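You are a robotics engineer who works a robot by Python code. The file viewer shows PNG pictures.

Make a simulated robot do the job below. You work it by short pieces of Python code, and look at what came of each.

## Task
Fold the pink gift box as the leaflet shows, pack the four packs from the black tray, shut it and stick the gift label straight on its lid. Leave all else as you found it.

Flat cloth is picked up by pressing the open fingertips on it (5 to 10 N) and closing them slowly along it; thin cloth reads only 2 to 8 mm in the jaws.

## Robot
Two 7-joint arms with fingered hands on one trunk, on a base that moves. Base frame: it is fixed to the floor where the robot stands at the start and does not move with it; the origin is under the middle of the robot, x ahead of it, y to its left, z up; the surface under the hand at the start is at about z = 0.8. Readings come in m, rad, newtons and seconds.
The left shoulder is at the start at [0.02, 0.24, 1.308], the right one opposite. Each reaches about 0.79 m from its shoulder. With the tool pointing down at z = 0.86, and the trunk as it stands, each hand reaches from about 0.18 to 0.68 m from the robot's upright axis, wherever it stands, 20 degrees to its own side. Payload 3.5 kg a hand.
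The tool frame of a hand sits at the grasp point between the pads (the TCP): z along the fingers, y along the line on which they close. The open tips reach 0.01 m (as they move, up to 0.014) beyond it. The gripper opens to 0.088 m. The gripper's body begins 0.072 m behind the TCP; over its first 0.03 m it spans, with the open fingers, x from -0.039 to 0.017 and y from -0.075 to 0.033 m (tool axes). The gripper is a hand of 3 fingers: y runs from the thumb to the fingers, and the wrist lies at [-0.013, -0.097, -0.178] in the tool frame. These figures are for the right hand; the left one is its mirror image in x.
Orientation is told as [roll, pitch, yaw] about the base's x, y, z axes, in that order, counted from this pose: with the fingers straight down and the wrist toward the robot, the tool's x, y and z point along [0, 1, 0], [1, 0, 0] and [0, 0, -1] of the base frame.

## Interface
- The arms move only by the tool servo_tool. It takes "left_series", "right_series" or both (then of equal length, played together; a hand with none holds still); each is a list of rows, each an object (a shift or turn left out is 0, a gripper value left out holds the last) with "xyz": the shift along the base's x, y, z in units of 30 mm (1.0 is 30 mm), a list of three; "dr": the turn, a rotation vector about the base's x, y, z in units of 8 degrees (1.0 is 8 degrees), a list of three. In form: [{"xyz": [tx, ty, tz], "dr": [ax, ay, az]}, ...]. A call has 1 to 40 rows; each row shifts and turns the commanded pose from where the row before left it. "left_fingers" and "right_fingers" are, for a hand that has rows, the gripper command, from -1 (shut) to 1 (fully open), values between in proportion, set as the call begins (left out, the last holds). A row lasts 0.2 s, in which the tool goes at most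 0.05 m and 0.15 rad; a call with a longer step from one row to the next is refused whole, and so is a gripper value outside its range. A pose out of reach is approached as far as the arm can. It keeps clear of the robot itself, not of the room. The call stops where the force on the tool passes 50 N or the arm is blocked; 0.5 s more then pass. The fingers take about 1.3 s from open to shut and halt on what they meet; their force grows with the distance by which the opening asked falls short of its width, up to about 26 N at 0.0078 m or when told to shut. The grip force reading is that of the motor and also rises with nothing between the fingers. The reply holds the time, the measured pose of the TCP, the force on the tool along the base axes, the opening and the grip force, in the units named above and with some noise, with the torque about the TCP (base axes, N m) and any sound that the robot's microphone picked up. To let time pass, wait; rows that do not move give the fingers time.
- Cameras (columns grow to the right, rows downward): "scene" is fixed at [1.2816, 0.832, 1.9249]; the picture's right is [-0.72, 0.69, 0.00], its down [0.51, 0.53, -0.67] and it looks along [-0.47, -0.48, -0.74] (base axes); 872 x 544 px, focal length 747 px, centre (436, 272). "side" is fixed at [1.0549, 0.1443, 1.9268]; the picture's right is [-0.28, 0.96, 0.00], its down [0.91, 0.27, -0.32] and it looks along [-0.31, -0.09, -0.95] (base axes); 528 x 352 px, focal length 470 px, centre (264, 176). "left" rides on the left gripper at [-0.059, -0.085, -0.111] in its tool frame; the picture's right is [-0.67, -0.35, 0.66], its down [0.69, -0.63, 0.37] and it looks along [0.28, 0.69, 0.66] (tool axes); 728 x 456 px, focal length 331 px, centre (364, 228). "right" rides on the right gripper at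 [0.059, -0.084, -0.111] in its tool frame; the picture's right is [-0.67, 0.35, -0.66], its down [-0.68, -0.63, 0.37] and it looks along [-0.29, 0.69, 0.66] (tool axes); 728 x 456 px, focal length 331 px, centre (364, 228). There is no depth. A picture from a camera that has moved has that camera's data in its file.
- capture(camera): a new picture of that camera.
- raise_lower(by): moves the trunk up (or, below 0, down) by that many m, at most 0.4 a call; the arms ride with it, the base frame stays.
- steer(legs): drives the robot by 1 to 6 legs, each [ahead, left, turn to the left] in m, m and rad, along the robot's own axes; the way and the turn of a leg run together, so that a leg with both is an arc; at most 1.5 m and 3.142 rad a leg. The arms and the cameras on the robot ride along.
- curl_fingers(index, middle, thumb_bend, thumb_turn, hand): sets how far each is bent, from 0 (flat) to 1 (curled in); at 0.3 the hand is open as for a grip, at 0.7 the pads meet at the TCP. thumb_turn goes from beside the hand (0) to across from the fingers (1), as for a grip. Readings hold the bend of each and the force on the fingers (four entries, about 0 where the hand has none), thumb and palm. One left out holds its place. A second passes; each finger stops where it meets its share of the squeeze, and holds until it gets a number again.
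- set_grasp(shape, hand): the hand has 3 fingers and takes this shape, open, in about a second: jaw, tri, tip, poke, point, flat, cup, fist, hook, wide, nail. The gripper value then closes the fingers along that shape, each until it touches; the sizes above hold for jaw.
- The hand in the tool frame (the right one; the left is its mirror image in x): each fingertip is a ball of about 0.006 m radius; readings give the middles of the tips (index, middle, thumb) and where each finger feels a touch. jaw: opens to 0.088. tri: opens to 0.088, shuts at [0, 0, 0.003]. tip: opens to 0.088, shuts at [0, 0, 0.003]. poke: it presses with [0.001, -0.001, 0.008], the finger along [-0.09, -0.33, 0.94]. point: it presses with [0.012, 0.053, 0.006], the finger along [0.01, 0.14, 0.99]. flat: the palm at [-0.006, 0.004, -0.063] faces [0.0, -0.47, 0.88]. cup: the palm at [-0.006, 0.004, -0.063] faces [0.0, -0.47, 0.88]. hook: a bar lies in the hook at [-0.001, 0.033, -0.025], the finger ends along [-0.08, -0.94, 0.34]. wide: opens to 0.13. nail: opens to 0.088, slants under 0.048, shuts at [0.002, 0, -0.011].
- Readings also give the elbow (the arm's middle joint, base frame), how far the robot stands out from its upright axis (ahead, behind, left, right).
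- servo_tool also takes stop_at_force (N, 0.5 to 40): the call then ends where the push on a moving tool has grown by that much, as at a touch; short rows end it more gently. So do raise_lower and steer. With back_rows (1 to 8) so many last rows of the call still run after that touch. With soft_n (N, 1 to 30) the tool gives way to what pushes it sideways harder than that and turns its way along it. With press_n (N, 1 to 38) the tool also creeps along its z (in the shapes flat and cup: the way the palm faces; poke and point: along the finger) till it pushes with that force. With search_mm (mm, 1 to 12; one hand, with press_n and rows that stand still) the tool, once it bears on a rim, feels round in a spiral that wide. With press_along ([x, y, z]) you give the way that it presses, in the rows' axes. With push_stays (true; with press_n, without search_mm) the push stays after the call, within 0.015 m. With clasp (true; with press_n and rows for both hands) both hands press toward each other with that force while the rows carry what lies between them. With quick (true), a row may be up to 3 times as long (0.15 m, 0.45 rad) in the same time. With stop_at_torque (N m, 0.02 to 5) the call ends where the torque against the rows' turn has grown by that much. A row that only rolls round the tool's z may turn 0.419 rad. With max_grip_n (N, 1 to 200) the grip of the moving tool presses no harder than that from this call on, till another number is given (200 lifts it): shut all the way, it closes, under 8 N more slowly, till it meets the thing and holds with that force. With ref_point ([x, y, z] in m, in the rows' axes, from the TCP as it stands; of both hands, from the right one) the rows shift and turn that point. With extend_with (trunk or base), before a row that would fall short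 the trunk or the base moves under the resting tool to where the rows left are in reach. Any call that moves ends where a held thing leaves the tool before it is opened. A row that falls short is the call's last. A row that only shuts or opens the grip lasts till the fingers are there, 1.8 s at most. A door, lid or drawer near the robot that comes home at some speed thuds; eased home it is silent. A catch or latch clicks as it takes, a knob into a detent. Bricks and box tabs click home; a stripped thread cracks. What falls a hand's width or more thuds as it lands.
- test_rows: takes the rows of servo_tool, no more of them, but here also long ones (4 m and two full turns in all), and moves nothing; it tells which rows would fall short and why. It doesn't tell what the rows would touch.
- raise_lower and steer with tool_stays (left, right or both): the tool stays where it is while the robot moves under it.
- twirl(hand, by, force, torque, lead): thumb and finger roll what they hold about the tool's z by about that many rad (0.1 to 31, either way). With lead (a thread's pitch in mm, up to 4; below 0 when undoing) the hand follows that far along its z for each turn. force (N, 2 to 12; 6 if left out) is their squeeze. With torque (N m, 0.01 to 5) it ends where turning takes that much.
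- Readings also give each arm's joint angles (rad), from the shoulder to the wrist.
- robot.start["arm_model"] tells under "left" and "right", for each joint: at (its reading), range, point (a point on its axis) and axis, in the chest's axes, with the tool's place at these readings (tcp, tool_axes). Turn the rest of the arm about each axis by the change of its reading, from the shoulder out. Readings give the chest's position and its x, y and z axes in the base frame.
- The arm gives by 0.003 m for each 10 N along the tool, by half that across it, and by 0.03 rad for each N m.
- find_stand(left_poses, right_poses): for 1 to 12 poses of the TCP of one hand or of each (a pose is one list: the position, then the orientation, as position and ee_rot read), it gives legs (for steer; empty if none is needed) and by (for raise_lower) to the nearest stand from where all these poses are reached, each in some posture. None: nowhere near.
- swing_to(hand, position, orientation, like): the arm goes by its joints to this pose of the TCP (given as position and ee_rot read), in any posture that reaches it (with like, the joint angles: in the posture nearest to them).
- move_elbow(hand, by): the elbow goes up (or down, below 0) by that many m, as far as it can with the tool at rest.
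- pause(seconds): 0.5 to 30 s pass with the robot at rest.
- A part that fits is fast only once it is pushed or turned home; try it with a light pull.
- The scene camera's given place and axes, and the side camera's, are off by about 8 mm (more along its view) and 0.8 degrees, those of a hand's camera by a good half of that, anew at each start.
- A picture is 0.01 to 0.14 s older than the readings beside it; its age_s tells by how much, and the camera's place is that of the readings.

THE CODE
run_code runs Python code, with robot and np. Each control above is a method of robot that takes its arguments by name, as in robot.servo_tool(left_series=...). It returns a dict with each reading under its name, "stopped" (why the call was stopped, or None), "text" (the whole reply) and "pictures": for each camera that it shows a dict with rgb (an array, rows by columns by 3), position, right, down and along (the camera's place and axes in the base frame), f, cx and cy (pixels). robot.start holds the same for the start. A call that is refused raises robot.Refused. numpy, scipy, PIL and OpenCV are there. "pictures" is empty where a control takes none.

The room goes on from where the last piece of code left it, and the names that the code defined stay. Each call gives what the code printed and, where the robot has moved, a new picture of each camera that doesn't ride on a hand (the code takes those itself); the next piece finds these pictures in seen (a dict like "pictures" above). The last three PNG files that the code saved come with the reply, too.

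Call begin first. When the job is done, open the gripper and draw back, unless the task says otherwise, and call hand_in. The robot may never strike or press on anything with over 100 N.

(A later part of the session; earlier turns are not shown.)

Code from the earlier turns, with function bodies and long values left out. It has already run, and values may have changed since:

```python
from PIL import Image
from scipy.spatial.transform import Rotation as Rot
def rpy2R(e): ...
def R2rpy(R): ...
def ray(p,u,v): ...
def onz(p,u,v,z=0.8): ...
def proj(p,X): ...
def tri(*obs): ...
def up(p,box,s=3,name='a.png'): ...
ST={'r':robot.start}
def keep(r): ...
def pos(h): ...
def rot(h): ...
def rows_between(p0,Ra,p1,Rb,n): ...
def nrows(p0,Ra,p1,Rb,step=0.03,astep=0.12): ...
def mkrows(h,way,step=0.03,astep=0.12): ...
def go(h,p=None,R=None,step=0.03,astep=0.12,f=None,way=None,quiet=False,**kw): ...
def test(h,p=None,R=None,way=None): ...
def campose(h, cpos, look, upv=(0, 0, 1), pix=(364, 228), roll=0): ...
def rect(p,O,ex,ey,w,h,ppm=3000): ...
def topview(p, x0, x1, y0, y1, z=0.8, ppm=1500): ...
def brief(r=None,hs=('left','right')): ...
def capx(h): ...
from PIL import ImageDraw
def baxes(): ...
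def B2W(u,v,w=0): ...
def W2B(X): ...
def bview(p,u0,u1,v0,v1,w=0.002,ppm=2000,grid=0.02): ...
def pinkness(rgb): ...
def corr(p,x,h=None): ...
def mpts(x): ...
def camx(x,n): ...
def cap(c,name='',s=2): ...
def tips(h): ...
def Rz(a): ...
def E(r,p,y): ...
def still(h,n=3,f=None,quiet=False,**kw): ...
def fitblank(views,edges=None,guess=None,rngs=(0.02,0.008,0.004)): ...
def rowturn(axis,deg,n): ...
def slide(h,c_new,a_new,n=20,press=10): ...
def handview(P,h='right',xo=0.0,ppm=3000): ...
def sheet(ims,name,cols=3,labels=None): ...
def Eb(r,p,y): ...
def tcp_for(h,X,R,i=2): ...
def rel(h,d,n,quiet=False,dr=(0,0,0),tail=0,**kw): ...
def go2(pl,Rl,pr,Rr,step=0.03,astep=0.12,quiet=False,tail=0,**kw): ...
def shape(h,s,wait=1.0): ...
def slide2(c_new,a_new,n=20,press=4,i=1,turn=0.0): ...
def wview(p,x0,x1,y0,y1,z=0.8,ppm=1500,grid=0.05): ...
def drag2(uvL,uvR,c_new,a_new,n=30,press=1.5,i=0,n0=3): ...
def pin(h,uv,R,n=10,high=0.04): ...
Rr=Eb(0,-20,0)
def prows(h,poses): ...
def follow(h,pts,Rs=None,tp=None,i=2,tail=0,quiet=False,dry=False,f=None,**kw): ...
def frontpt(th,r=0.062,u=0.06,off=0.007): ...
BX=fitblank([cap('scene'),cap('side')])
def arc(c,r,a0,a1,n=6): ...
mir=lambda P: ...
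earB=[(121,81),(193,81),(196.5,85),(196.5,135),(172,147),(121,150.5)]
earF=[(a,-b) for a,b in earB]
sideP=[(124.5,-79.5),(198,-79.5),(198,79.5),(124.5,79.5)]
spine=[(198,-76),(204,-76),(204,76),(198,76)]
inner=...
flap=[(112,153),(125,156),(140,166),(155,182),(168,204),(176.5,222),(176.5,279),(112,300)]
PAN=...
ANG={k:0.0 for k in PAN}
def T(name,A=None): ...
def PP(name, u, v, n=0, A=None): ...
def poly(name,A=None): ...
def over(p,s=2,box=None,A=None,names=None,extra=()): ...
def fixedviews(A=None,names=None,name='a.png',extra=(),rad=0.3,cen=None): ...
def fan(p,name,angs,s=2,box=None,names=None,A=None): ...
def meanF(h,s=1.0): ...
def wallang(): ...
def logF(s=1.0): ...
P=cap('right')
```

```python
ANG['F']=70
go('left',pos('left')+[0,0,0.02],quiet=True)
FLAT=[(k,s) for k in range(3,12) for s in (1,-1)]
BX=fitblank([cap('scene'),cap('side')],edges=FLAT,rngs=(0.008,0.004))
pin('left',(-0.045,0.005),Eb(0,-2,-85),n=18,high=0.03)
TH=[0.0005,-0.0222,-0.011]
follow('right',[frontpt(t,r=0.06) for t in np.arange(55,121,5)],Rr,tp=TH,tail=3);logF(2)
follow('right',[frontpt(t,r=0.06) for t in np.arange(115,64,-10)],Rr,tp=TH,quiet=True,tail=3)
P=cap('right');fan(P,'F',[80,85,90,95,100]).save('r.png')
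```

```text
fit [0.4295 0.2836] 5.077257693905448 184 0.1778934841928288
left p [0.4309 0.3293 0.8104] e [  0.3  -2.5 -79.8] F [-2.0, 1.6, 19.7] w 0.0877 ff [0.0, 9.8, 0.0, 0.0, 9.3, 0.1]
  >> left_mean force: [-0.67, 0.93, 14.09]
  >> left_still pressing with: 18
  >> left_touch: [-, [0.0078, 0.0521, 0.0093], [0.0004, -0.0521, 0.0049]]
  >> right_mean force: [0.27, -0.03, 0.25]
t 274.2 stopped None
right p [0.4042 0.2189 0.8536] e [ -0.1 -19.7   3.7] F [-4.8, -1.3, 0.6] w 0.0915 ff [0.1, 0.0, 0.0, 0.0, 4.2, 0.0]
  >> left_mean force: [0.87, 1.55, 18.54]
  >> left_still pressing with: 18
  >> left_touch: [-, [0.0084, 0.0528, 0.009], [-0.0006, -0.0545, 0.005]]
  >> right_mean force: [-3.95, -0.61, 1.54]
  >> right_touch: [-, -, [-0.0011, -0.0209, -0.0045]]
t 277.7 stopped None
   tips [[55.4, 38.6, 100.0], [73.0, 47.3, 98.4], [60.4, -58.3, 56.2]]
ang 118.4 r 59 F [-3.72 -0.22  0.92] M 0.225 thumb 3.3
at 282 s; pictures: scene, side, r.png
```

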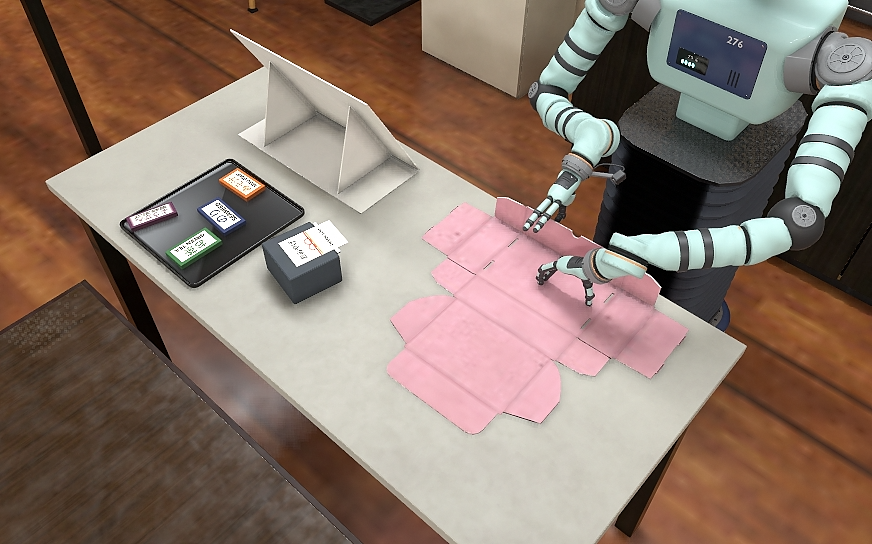

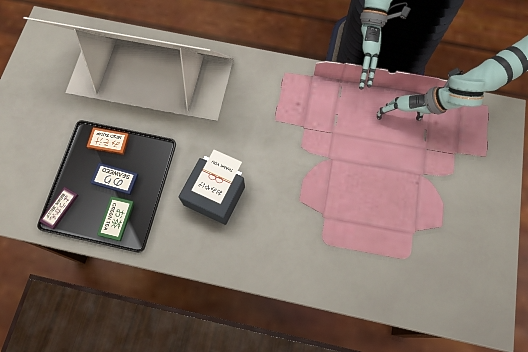

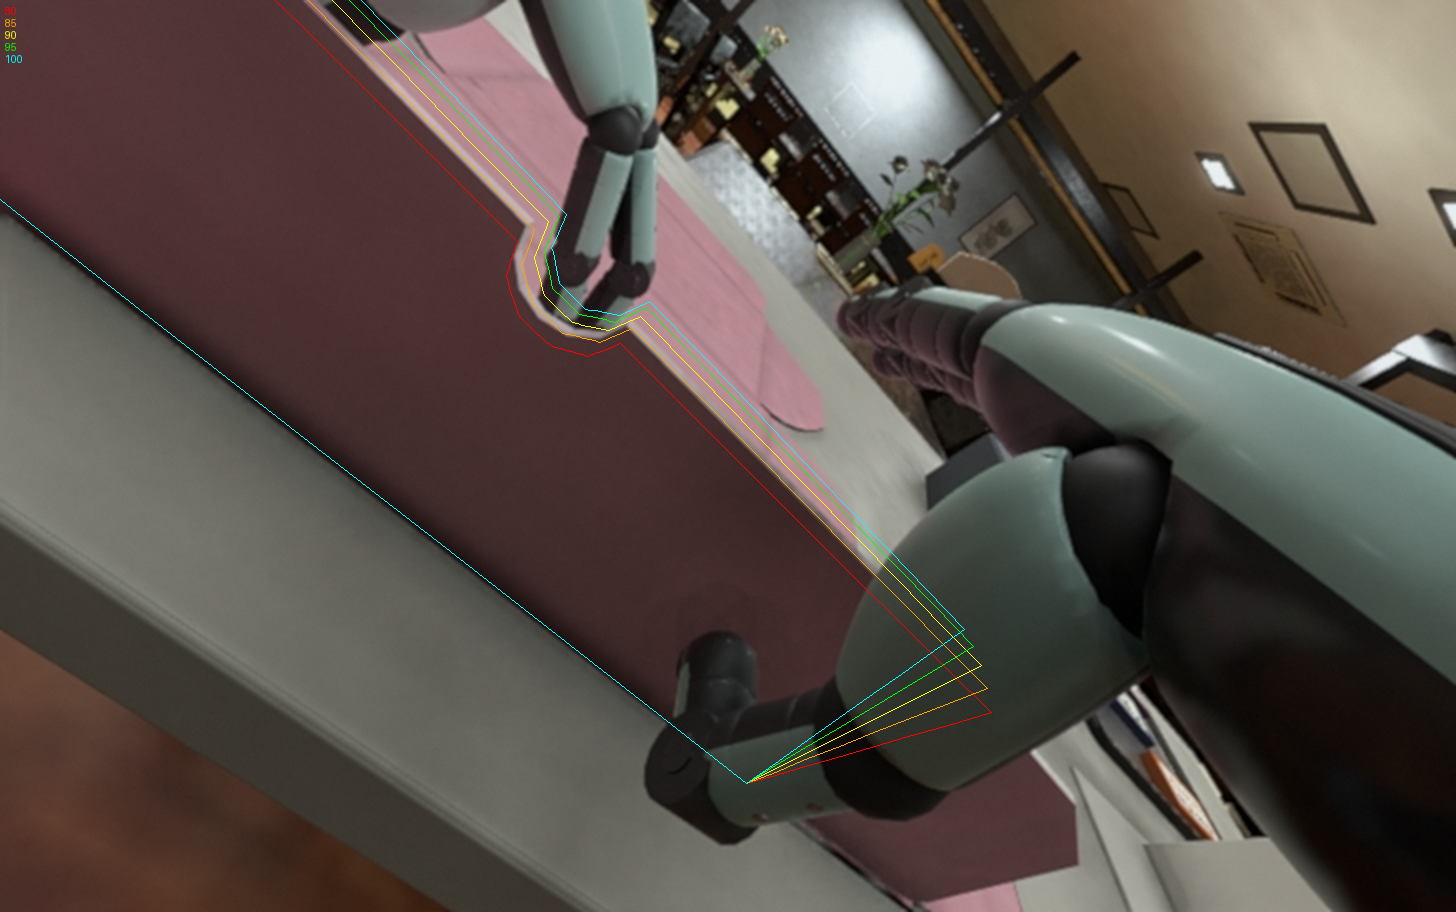

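```python
follow('right',[frontpt(t,r=0.06) for t in np.arange(75,126,5)],Rr,tp=TH,tail=3,quiet=True);logF(2)
follow('right',[frontpt(t,r=0.06) for t in np.arange(115,64,-10)],Rr,tp=TH,quiet=True,tail=3)
P=cap('right');fan(P,'F',[80,85,90,95,100]).save('r.png')
go2(pos('left')+[0,0.0,0.11],None,pos('right')+[-0.02,0,0.08],None,quiet=True)
go2([0.38,0.50,0.95],E(0,0,-30),[0.36,0.15,0.95],E(0,0,3),quiet=True)
BX=fitblank([cap('scene'),cap('side')],edges=FLAT,rngs=(0.008,0.004))
r=keep(robot.steer(legs=[[0.10,0.0,0]]));print(r['robot x, y, heading'],r['stands out'],r['chest position']);brief()
ANG['F']=90;fixedviews();
```

```text
ang 123.7 r 60 F [-3.37 -0.47  0.69] M 0.202 thumb 3.0
fit [0.4307 0.2833] 5.465991531092521 186 0.16928414995435864
[-0.004, 0.2919, 0.053] [0.551, 0.242, 0.545, 0.326] [0.0068, 0.2944, 1.1745]
left p [0.4788 0.5027 0.9492] e [ -0.2  -0.3 -30. ] F [0.8, -0.6, 0.5] w 0.0835 ff [0.0, 0.1, 0.1, 0.0, 0.0, 0.1]
right p [0.4569 0.1528 0.9521] e [0.1 0.2 2.8] F [-0.2, -0.1, 0.2] w 0.0885 ff [0.0, 0.0, 0.0, 0.0, 0.0, 0.0]
t 298.1 stopped None
at 298 s; pictures: scene, side, r.png, a.png
```

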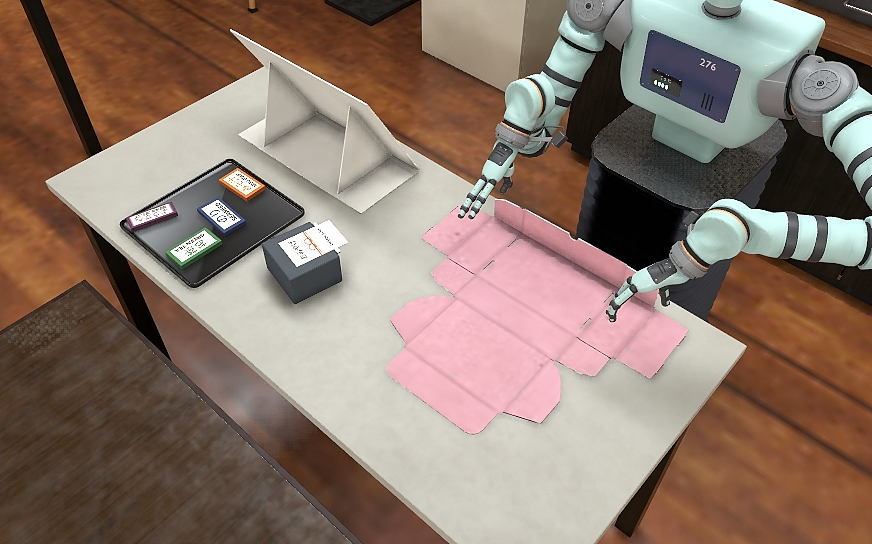

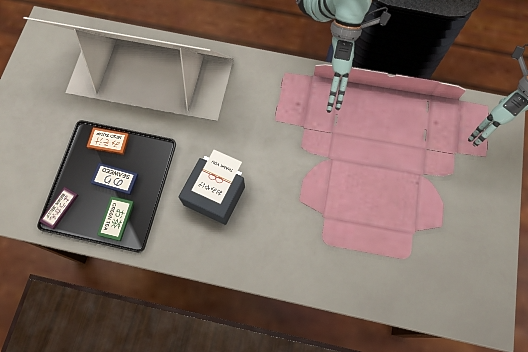

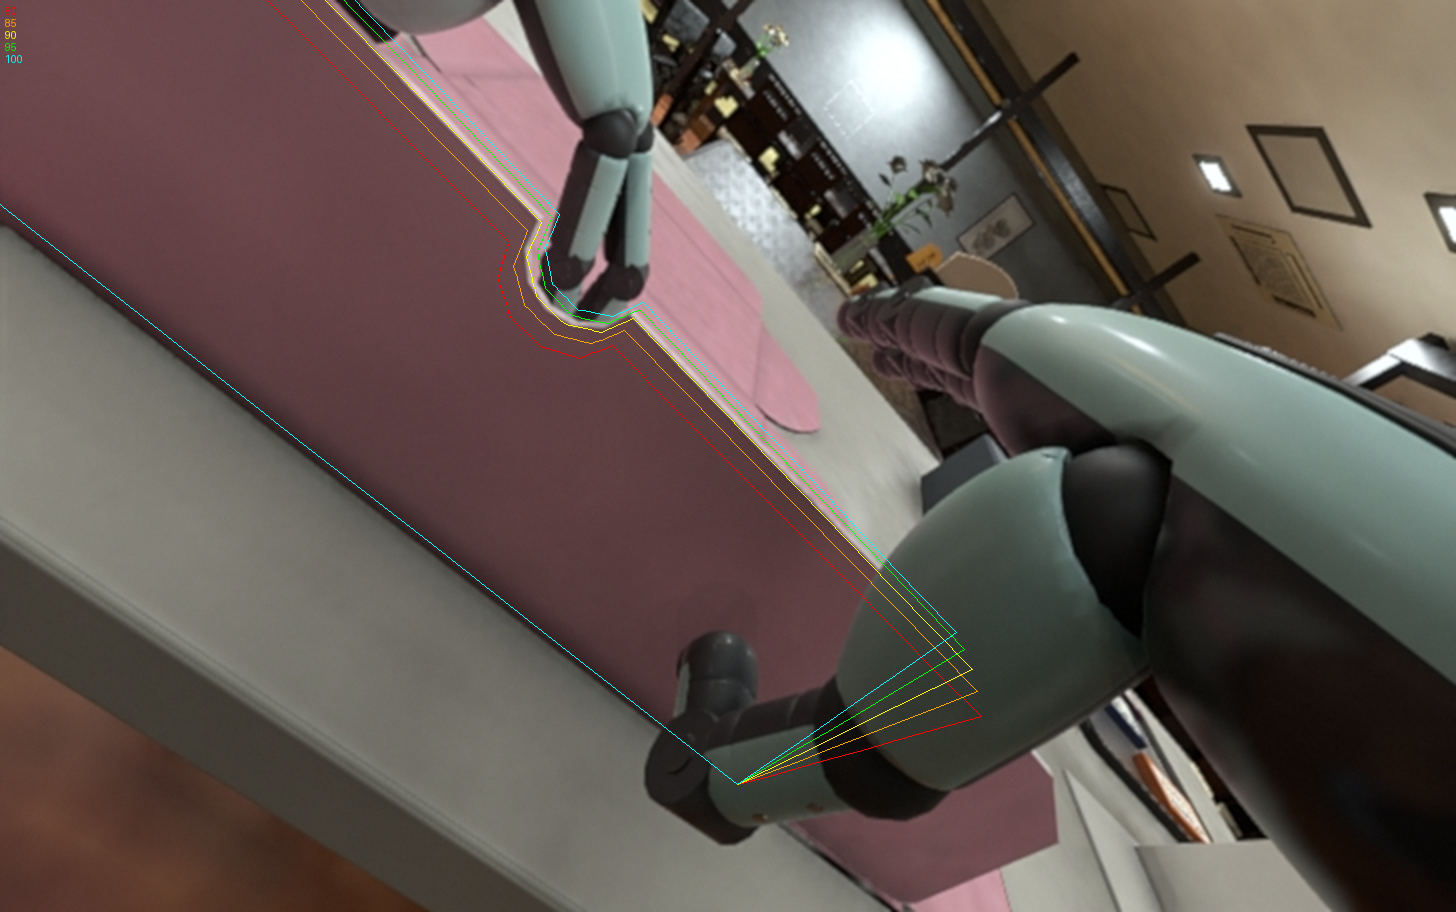

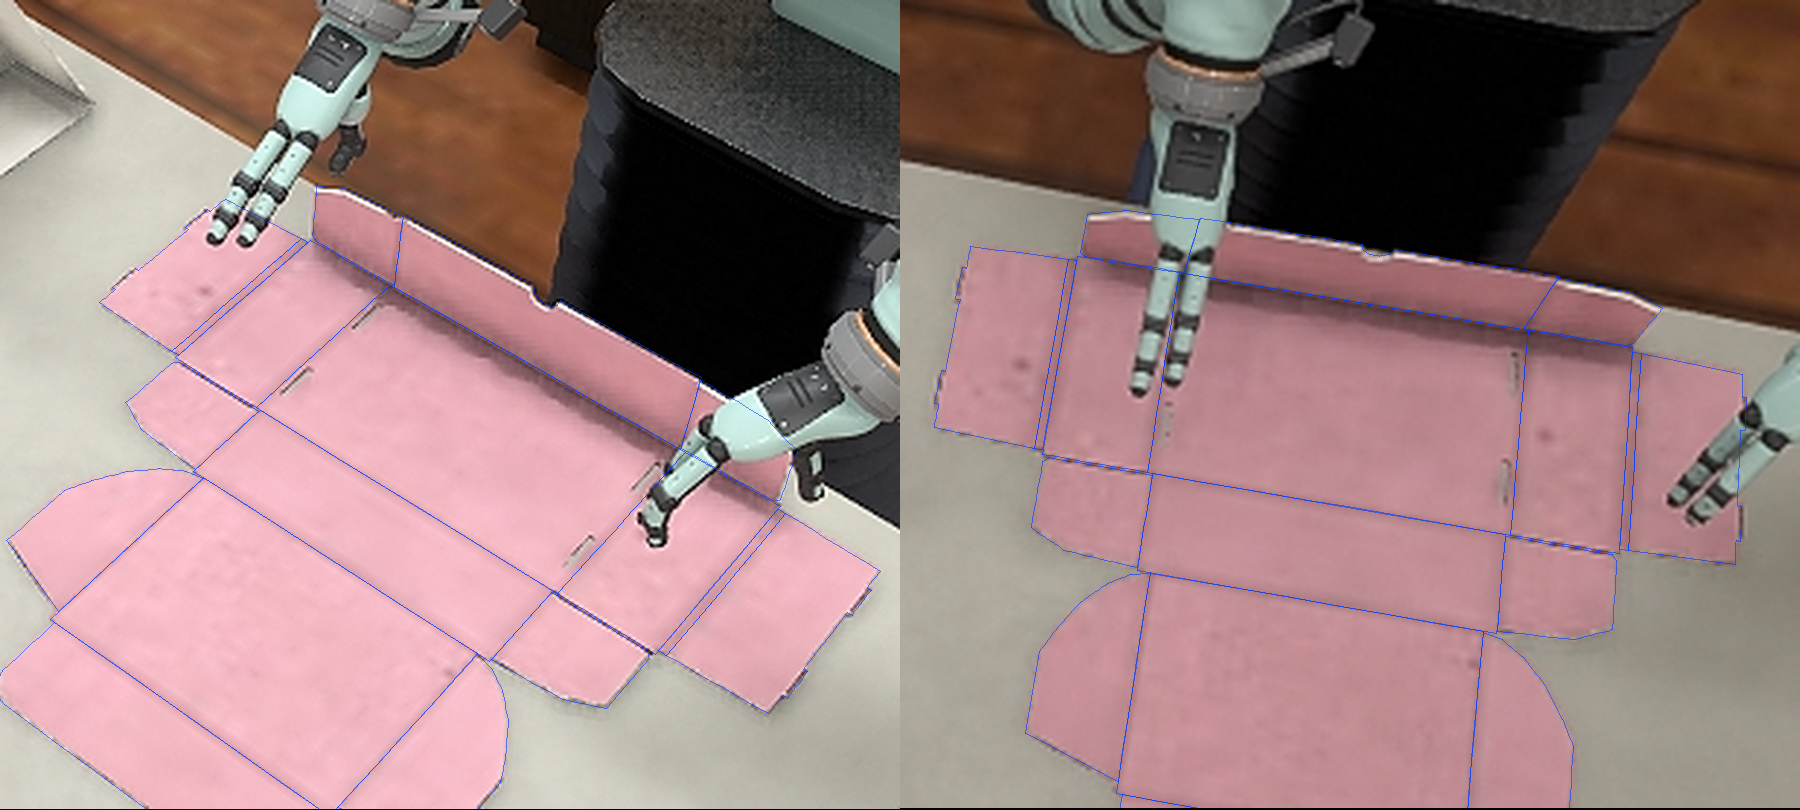

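```python
ANG['F']=92
keep(robot.set_grasp(shape='nail',hand='left'));keep(robot.set_grasp(shape='jaw',hand='right'))
keep(robot.servo_tool(left_series=[{}]*6,right_series=[{}]*6,left_fingers=-0.3,right_fingers=-0.2))
keep(robot.curl_fingers(index=0.0,middle=0.0,hand='left'));r=keep(robot.pause(seconds=1.5));print(r['left_fingertips'],r['right_fingertips'])
THL=np.array(r['left_fingertips'][2])
Rl=Eb(0,-20,-55)
follow('left',[B2W(-0.22,0.215,0.08),B2W(-0.20,0.23,0.012)],Rl,dry=True)
follow('left',[B2W(-0.22,0.215,0.08),B2W(-0.16,0.245,0.010)],Rl,dry=True)
Rr=Eb(0,0,0)
test('right',way=[(B2W(-0.09,-0.078,0.12),Rr),(B2W(-0.09,-0.078,0.055),Rr),(B2W(-0.09,-0.078,0.10),Rr)])
```

```text
[[-0.0085, 0.081, -0.0211], [0.009, 0.0686, -0.006], [-0.0006, -0.0217, -0.0103]] [[0.0048, 0.0226, 0.003], [-0.0081, 0.0227, 0.0036], [0.0001, -0.024, 0.0025]]
6 every row is in reach
7 every row is in reach
every row is in reach
right fingertips at the last pose, as now bent (base frame): [[0.369, 0.374, 0.897], [0.37, 0.36, 0.896], [0.322, 0.365, 0.898]]
at 306 s; pictures: scene, side
```

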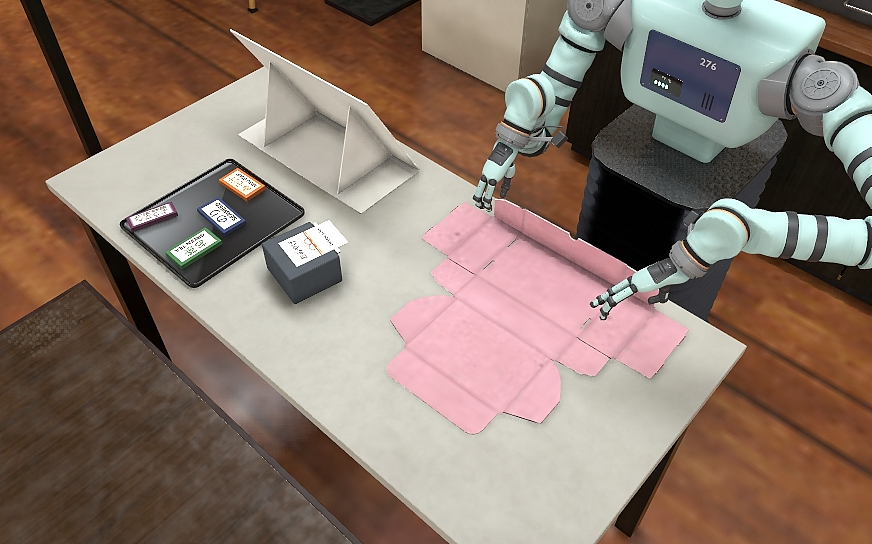

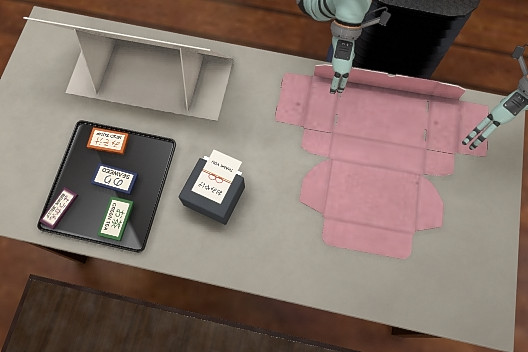

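```python
follow('left',[B2W(-0.225,0.215,0.10),B2W(-0.205,0.23,0.05)],Rl,tp=THL)
go('right',way=[(B2W(-0.09,-0.078,0.12),Rr),(B2W(-0.09,-0.078,0.052),Rr)],step=0.02)
still('right',6,f=-1,max_grip_n=14);print(ST['r']['right_fingertips'],ST['r']['right_gripper_force'])
rel('right',[0,0,0.04],10,dr=baxes()[1]*5,tail=3)
fixedviews(cen=B2W(0,0.1,0.03),rad=0.33);over(cap('left')).save('l.png')
```

```text
left p [0.6532 0.4893 0.848 ] e [ -0.3 -19.8 -49.6] F [0.4, -0.3, -0.1] w 0.0887 ff [0.0, 0.0, 0.0, 0.0, 0.1, 0.0]
t 307.4 stopped None
   tips [[-122.6, 273.5, 94.5], [-125.1, 292.5, 93.5], [-203.1, 226.9, 50.3]]
right p [0.3461 0.3668 0.8526] e [-0.1 -0.2  5.6] F [-0.8, -0.1, -0.4] w 0.0351 ff [0.0, 0.0, 0.0, 0.1, 0.1, 0.1]
t 311.3 stopped None
right p [0.3462 0.3667 0.8521] e [-0.1 -0.2  5.6] F [-0.1, 0.0, -0.6] w 0.0 ff [7.3, 5.2, 0.1, 0.1, 12.6, 0.0]
  >> left_mean force: [0.03, -0.08, -0.03]
  >> right_mean force: [0.09, 0.03, 0.11]
  >> right_touch: [[0.0042, -0.001, 0.0039], [-0.0086, -0.0012, 0.0028], [-0.0002, -0.0036, 0.0019]]
t 314.1 stopped None
[[0.0039, 0.0015, 0.0022], [-0.0094, 0.0017, 0.0032], [0.0, -0.0087, 0.0018]] 14.2
right p [0.3467 0.3664 0.8907] e [ 5.  -0.1  5.6] F [0.8, 0.8, -0.4] w 0.0 ff [7.4, 5.6, 0.0, 0.0, 12.7, 0.0]
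  >> left_mean force: [0.16, 0.16, -0.36]
  >> right_mean force: [-0.1, 0.17, -0.5]
  >> right_touch: [[0.0043, -0.001, 0.0031], [-0.0099, -0.001, 0.0029], [0.0005, -0.0043, 0.0019]]
t 316.8 stopped None
   tips [[-94.8, -74.2, 88.9], [-80.6, -74.1, 86.3], [-90.9, -84.4, 88.9]]
at 317 s; pictures: scene, side, a.png, l.png
```

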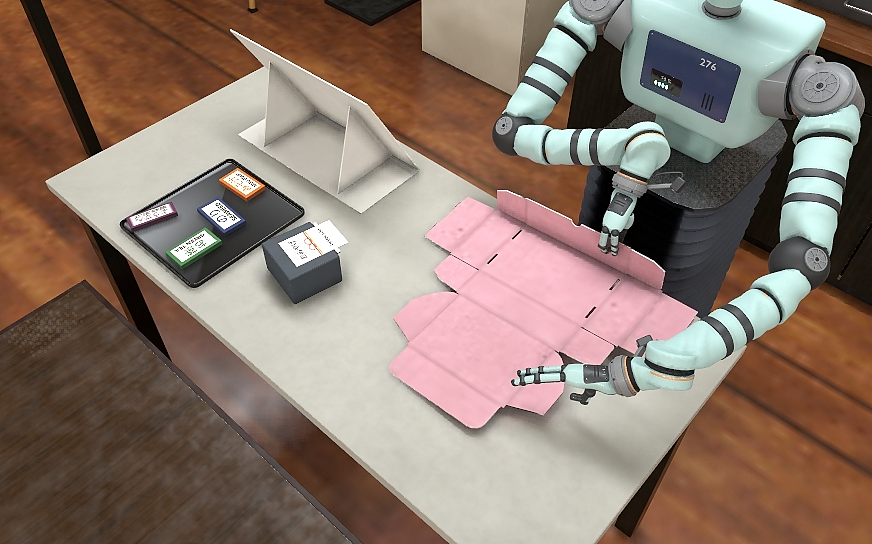

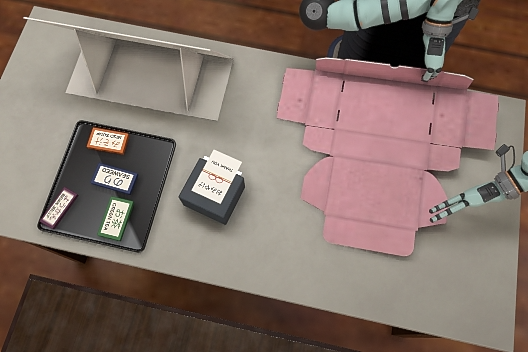

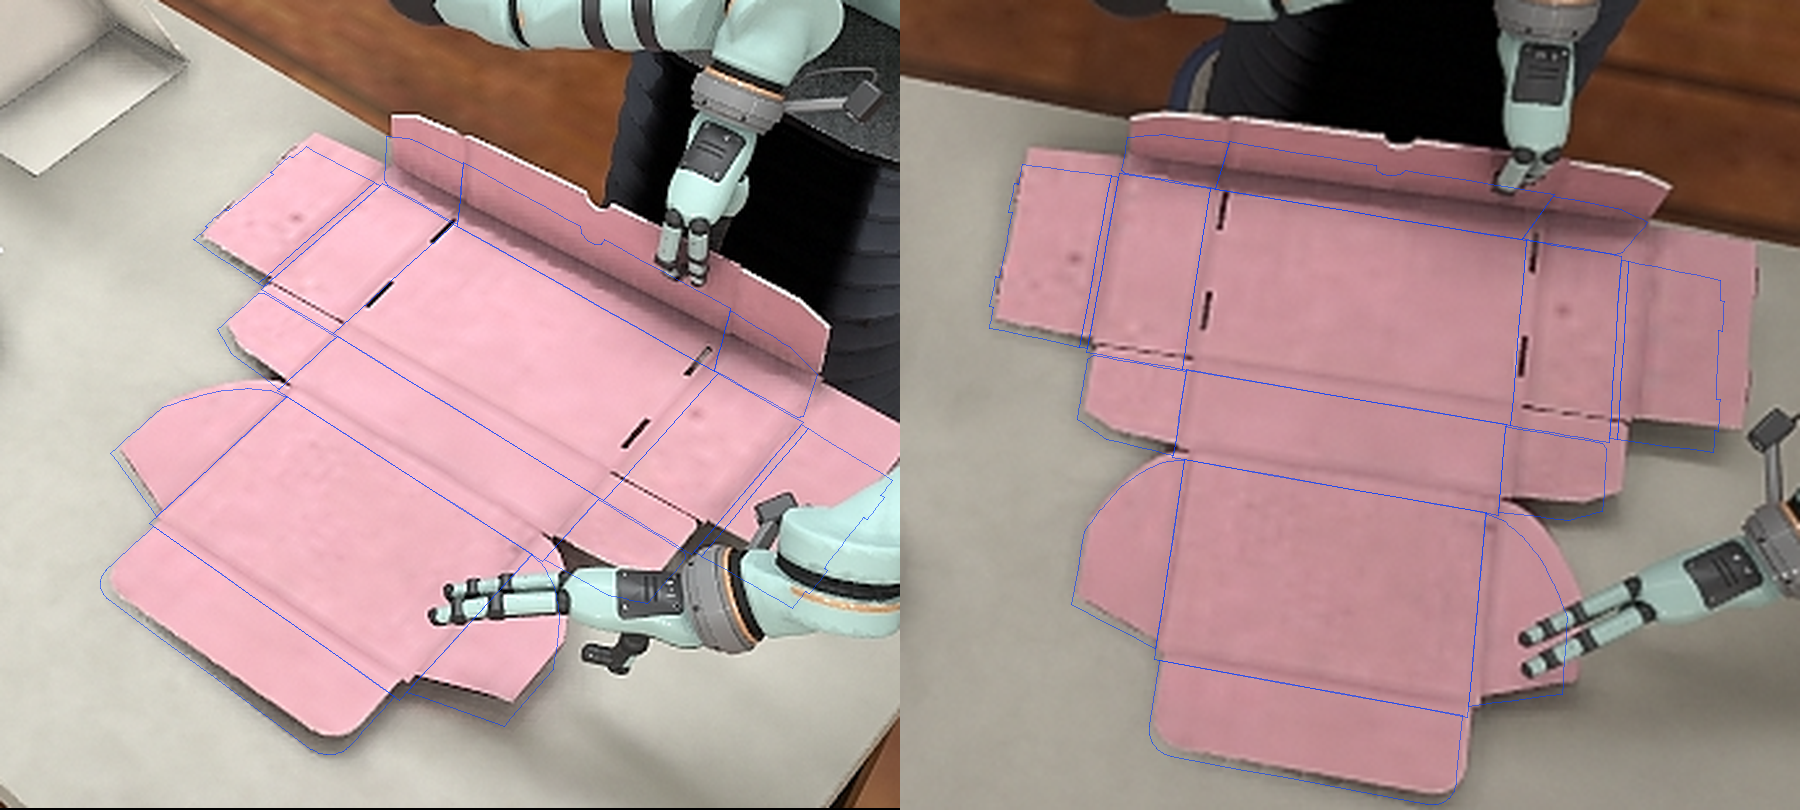

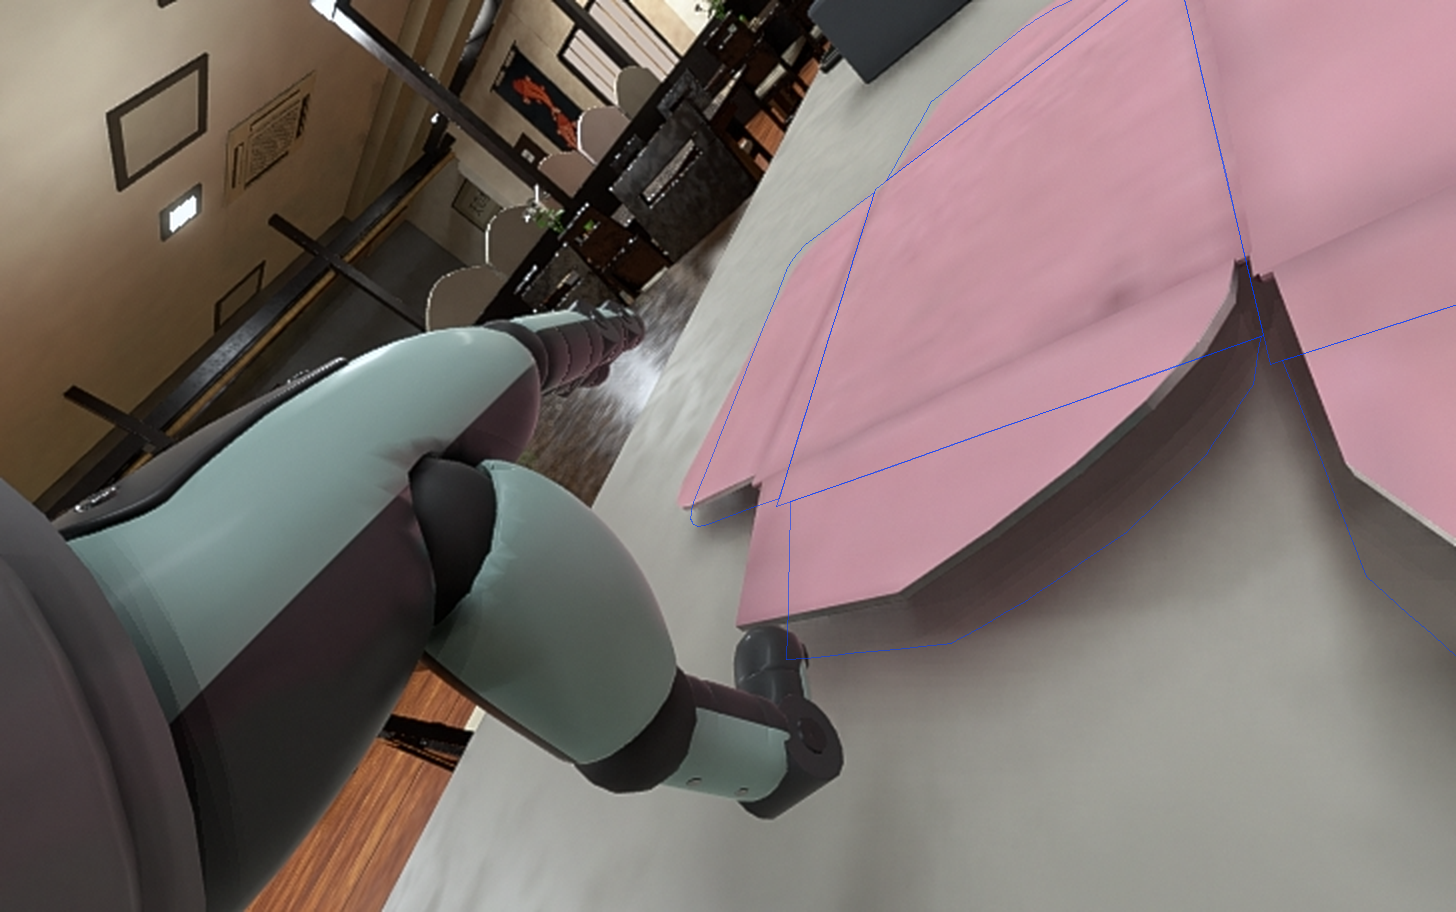

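```python
rel('right',[0,0,0.02],6,dr=baxes()[1]*2.5,tail=2,quiet=True)
Rl=Eb(0,-18,-70)
pts=[B2W(-0.205,0.20,0.04),B2W(-0.20,0.203,0.012),B2W(-0.18,0.21,0.011),B2W(-0.159,0.215,0.011)]
if follow('left',pts,Rl,tp=THL,dry=True):
    follow('left',pts[:2],Rl,tp=THL,tail=2)
over(cap('left')).save('l.png');fixedviews(cen=B2W(-0.1,0.15,0.03),rad=0.2);
```

```text
5 every row is in reach
left p [0.6274 0.483  0.8059] e [  0.2 -18.2 -64.4] F [0.0, -0.1, -0.3] w 0.0888 ff [0.0, 0.0, 0.1, 0.0, 0.0, 0.0]
  >> left_mean force: [-0.04, -0.07, 0.07]
  >> right_mean force: [0.15, 0.29, -0.59]
  >> right_touch: [[0.0092, -0.0023, 0.0031], [-0.0094, -0.0015, 0.003], [0.0006, -0.0056, 0.0034]]
t 320.7 stopped None
   tips [[-111.3, 230.8, 50.4], [-108.8, 249.8, 49.3], [-202.2, 206.0, 8.9]]
at 321 s; pictures: scene, side, l.png, a.png
```

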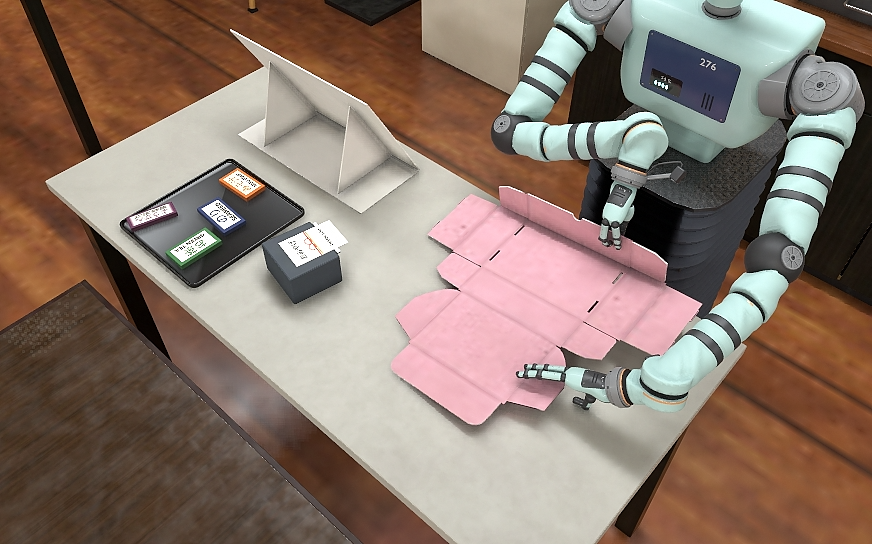

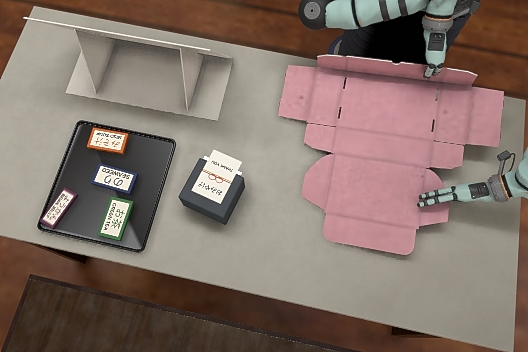

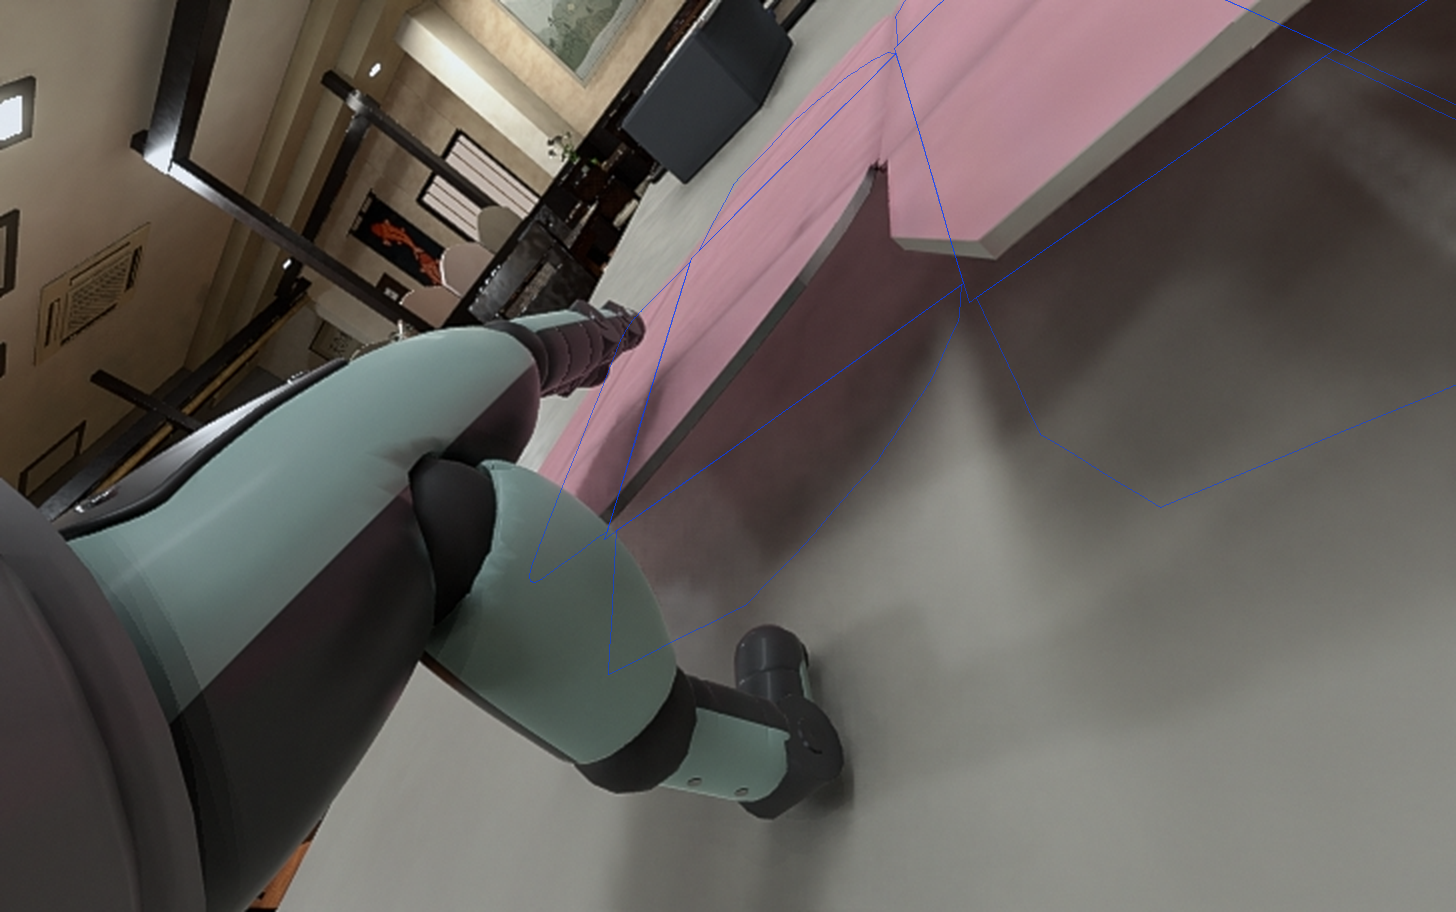

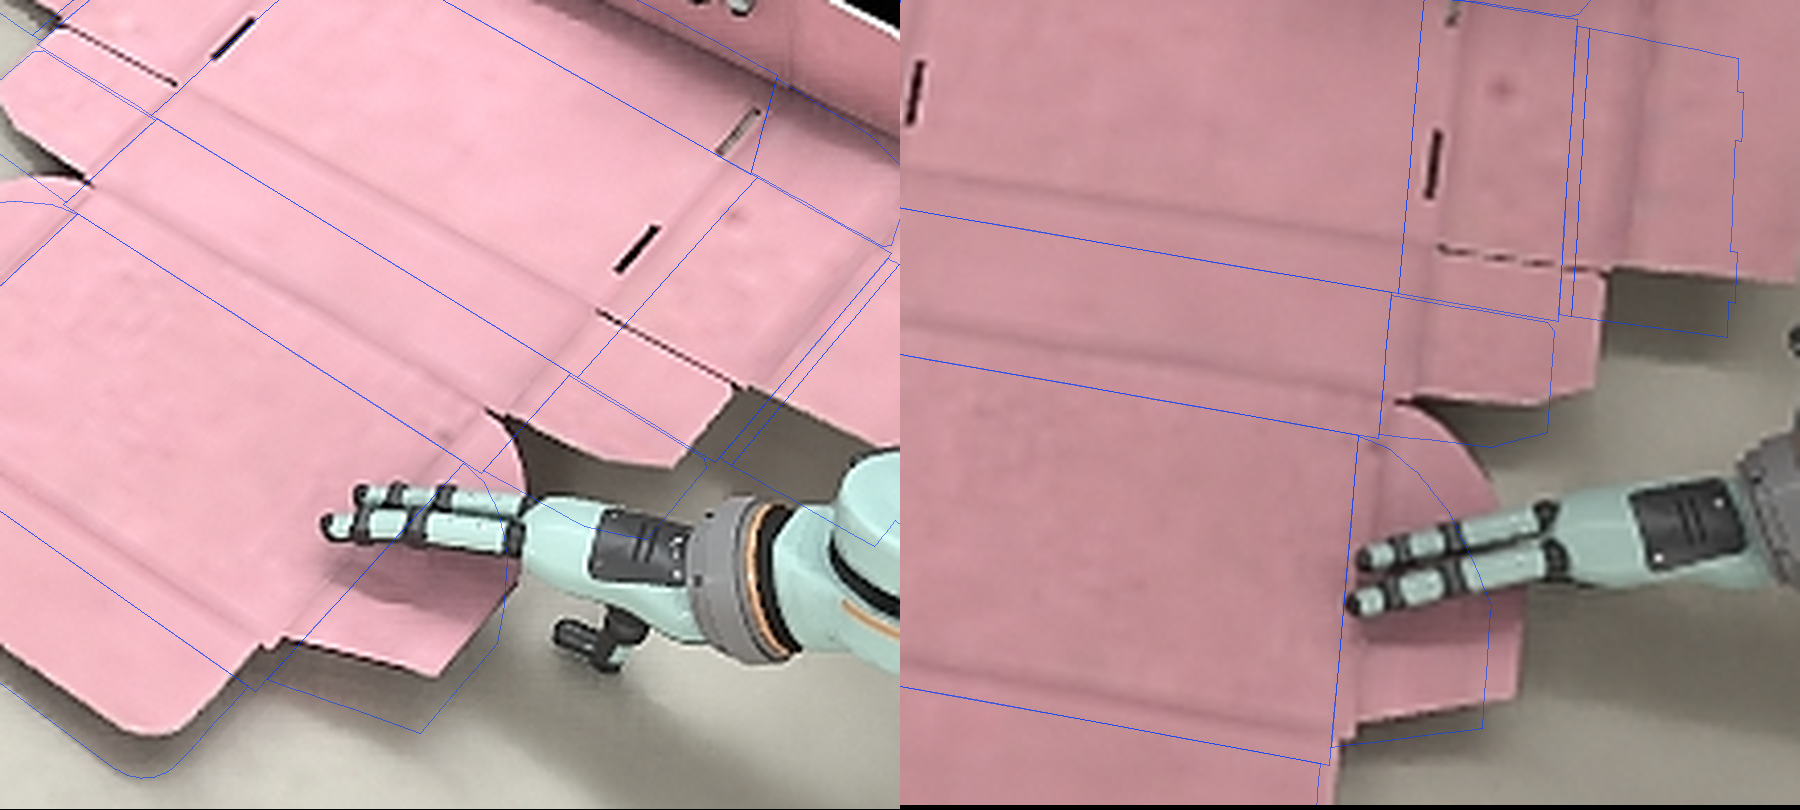

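```python
rel('right',[0,0,-0.012],4,dr=-baxes()[1]*1.5,tail=1,quiet=True)
follow('left',list(np.linspace(pts[1],pts[3],8)),Rl,tp=THL,tail=1)
go('right',B2W(-0.09,-0.078,0.054),Eb(0,0,0),step=0.005)
still('right',5,f=-0.2,quiet=True)
go('right',B2W(-0.09,-0.078,0.11),quiet=True)
go('right',B2W(-0.01,0.02,0.10),Eb(0,-2,60),f=1,quiet=True,max_grip_n=200)
over(cap('left')).save('l.png');fixedviews(cen=B2W(-0.0,0.1,0.03),rad=0.33);
```

```text
left p [0.6411 0.44   0.8093] e [  0.1 -18.1 -64.8] F [-0.8, -0.5, 0.1] w 0.0892 ff [0.0, 0.0, 0.1, 0.1, 0.0, 0.0]
  >> right_touch: [[0.0069, -0.0007, 0.0028], [-0.0055, -0.0018, 0.0032], [0.0008, -0.0038, 0.0025]]
t 324.3 stopped None
   tips [[-67.0, 239.9, 53.7], [-64.4, 258.9, 52.5], [-158.2, 215.7, 12.3]]
right p [0.3435 0.3667 0.8556] e [-0.2 -0.1  5.4] F [0.4, -0.2, -0.1] w 0.0 ff [7.3, 7.4, 0.1, 0.0, 14.6, 0.1]
  >> left_touch: [-, -, [-0.0022, -0.0221, -0.0168]]
  >> right_touch: [[0.006, -0.001, 0.0038], [-0.0063, -0.0021, 0.0029], [0.0024, -0.006, 0.0016]]
t 326.7 stopped None
at 332 s; pictures: scene, side, l.png, a.png
```

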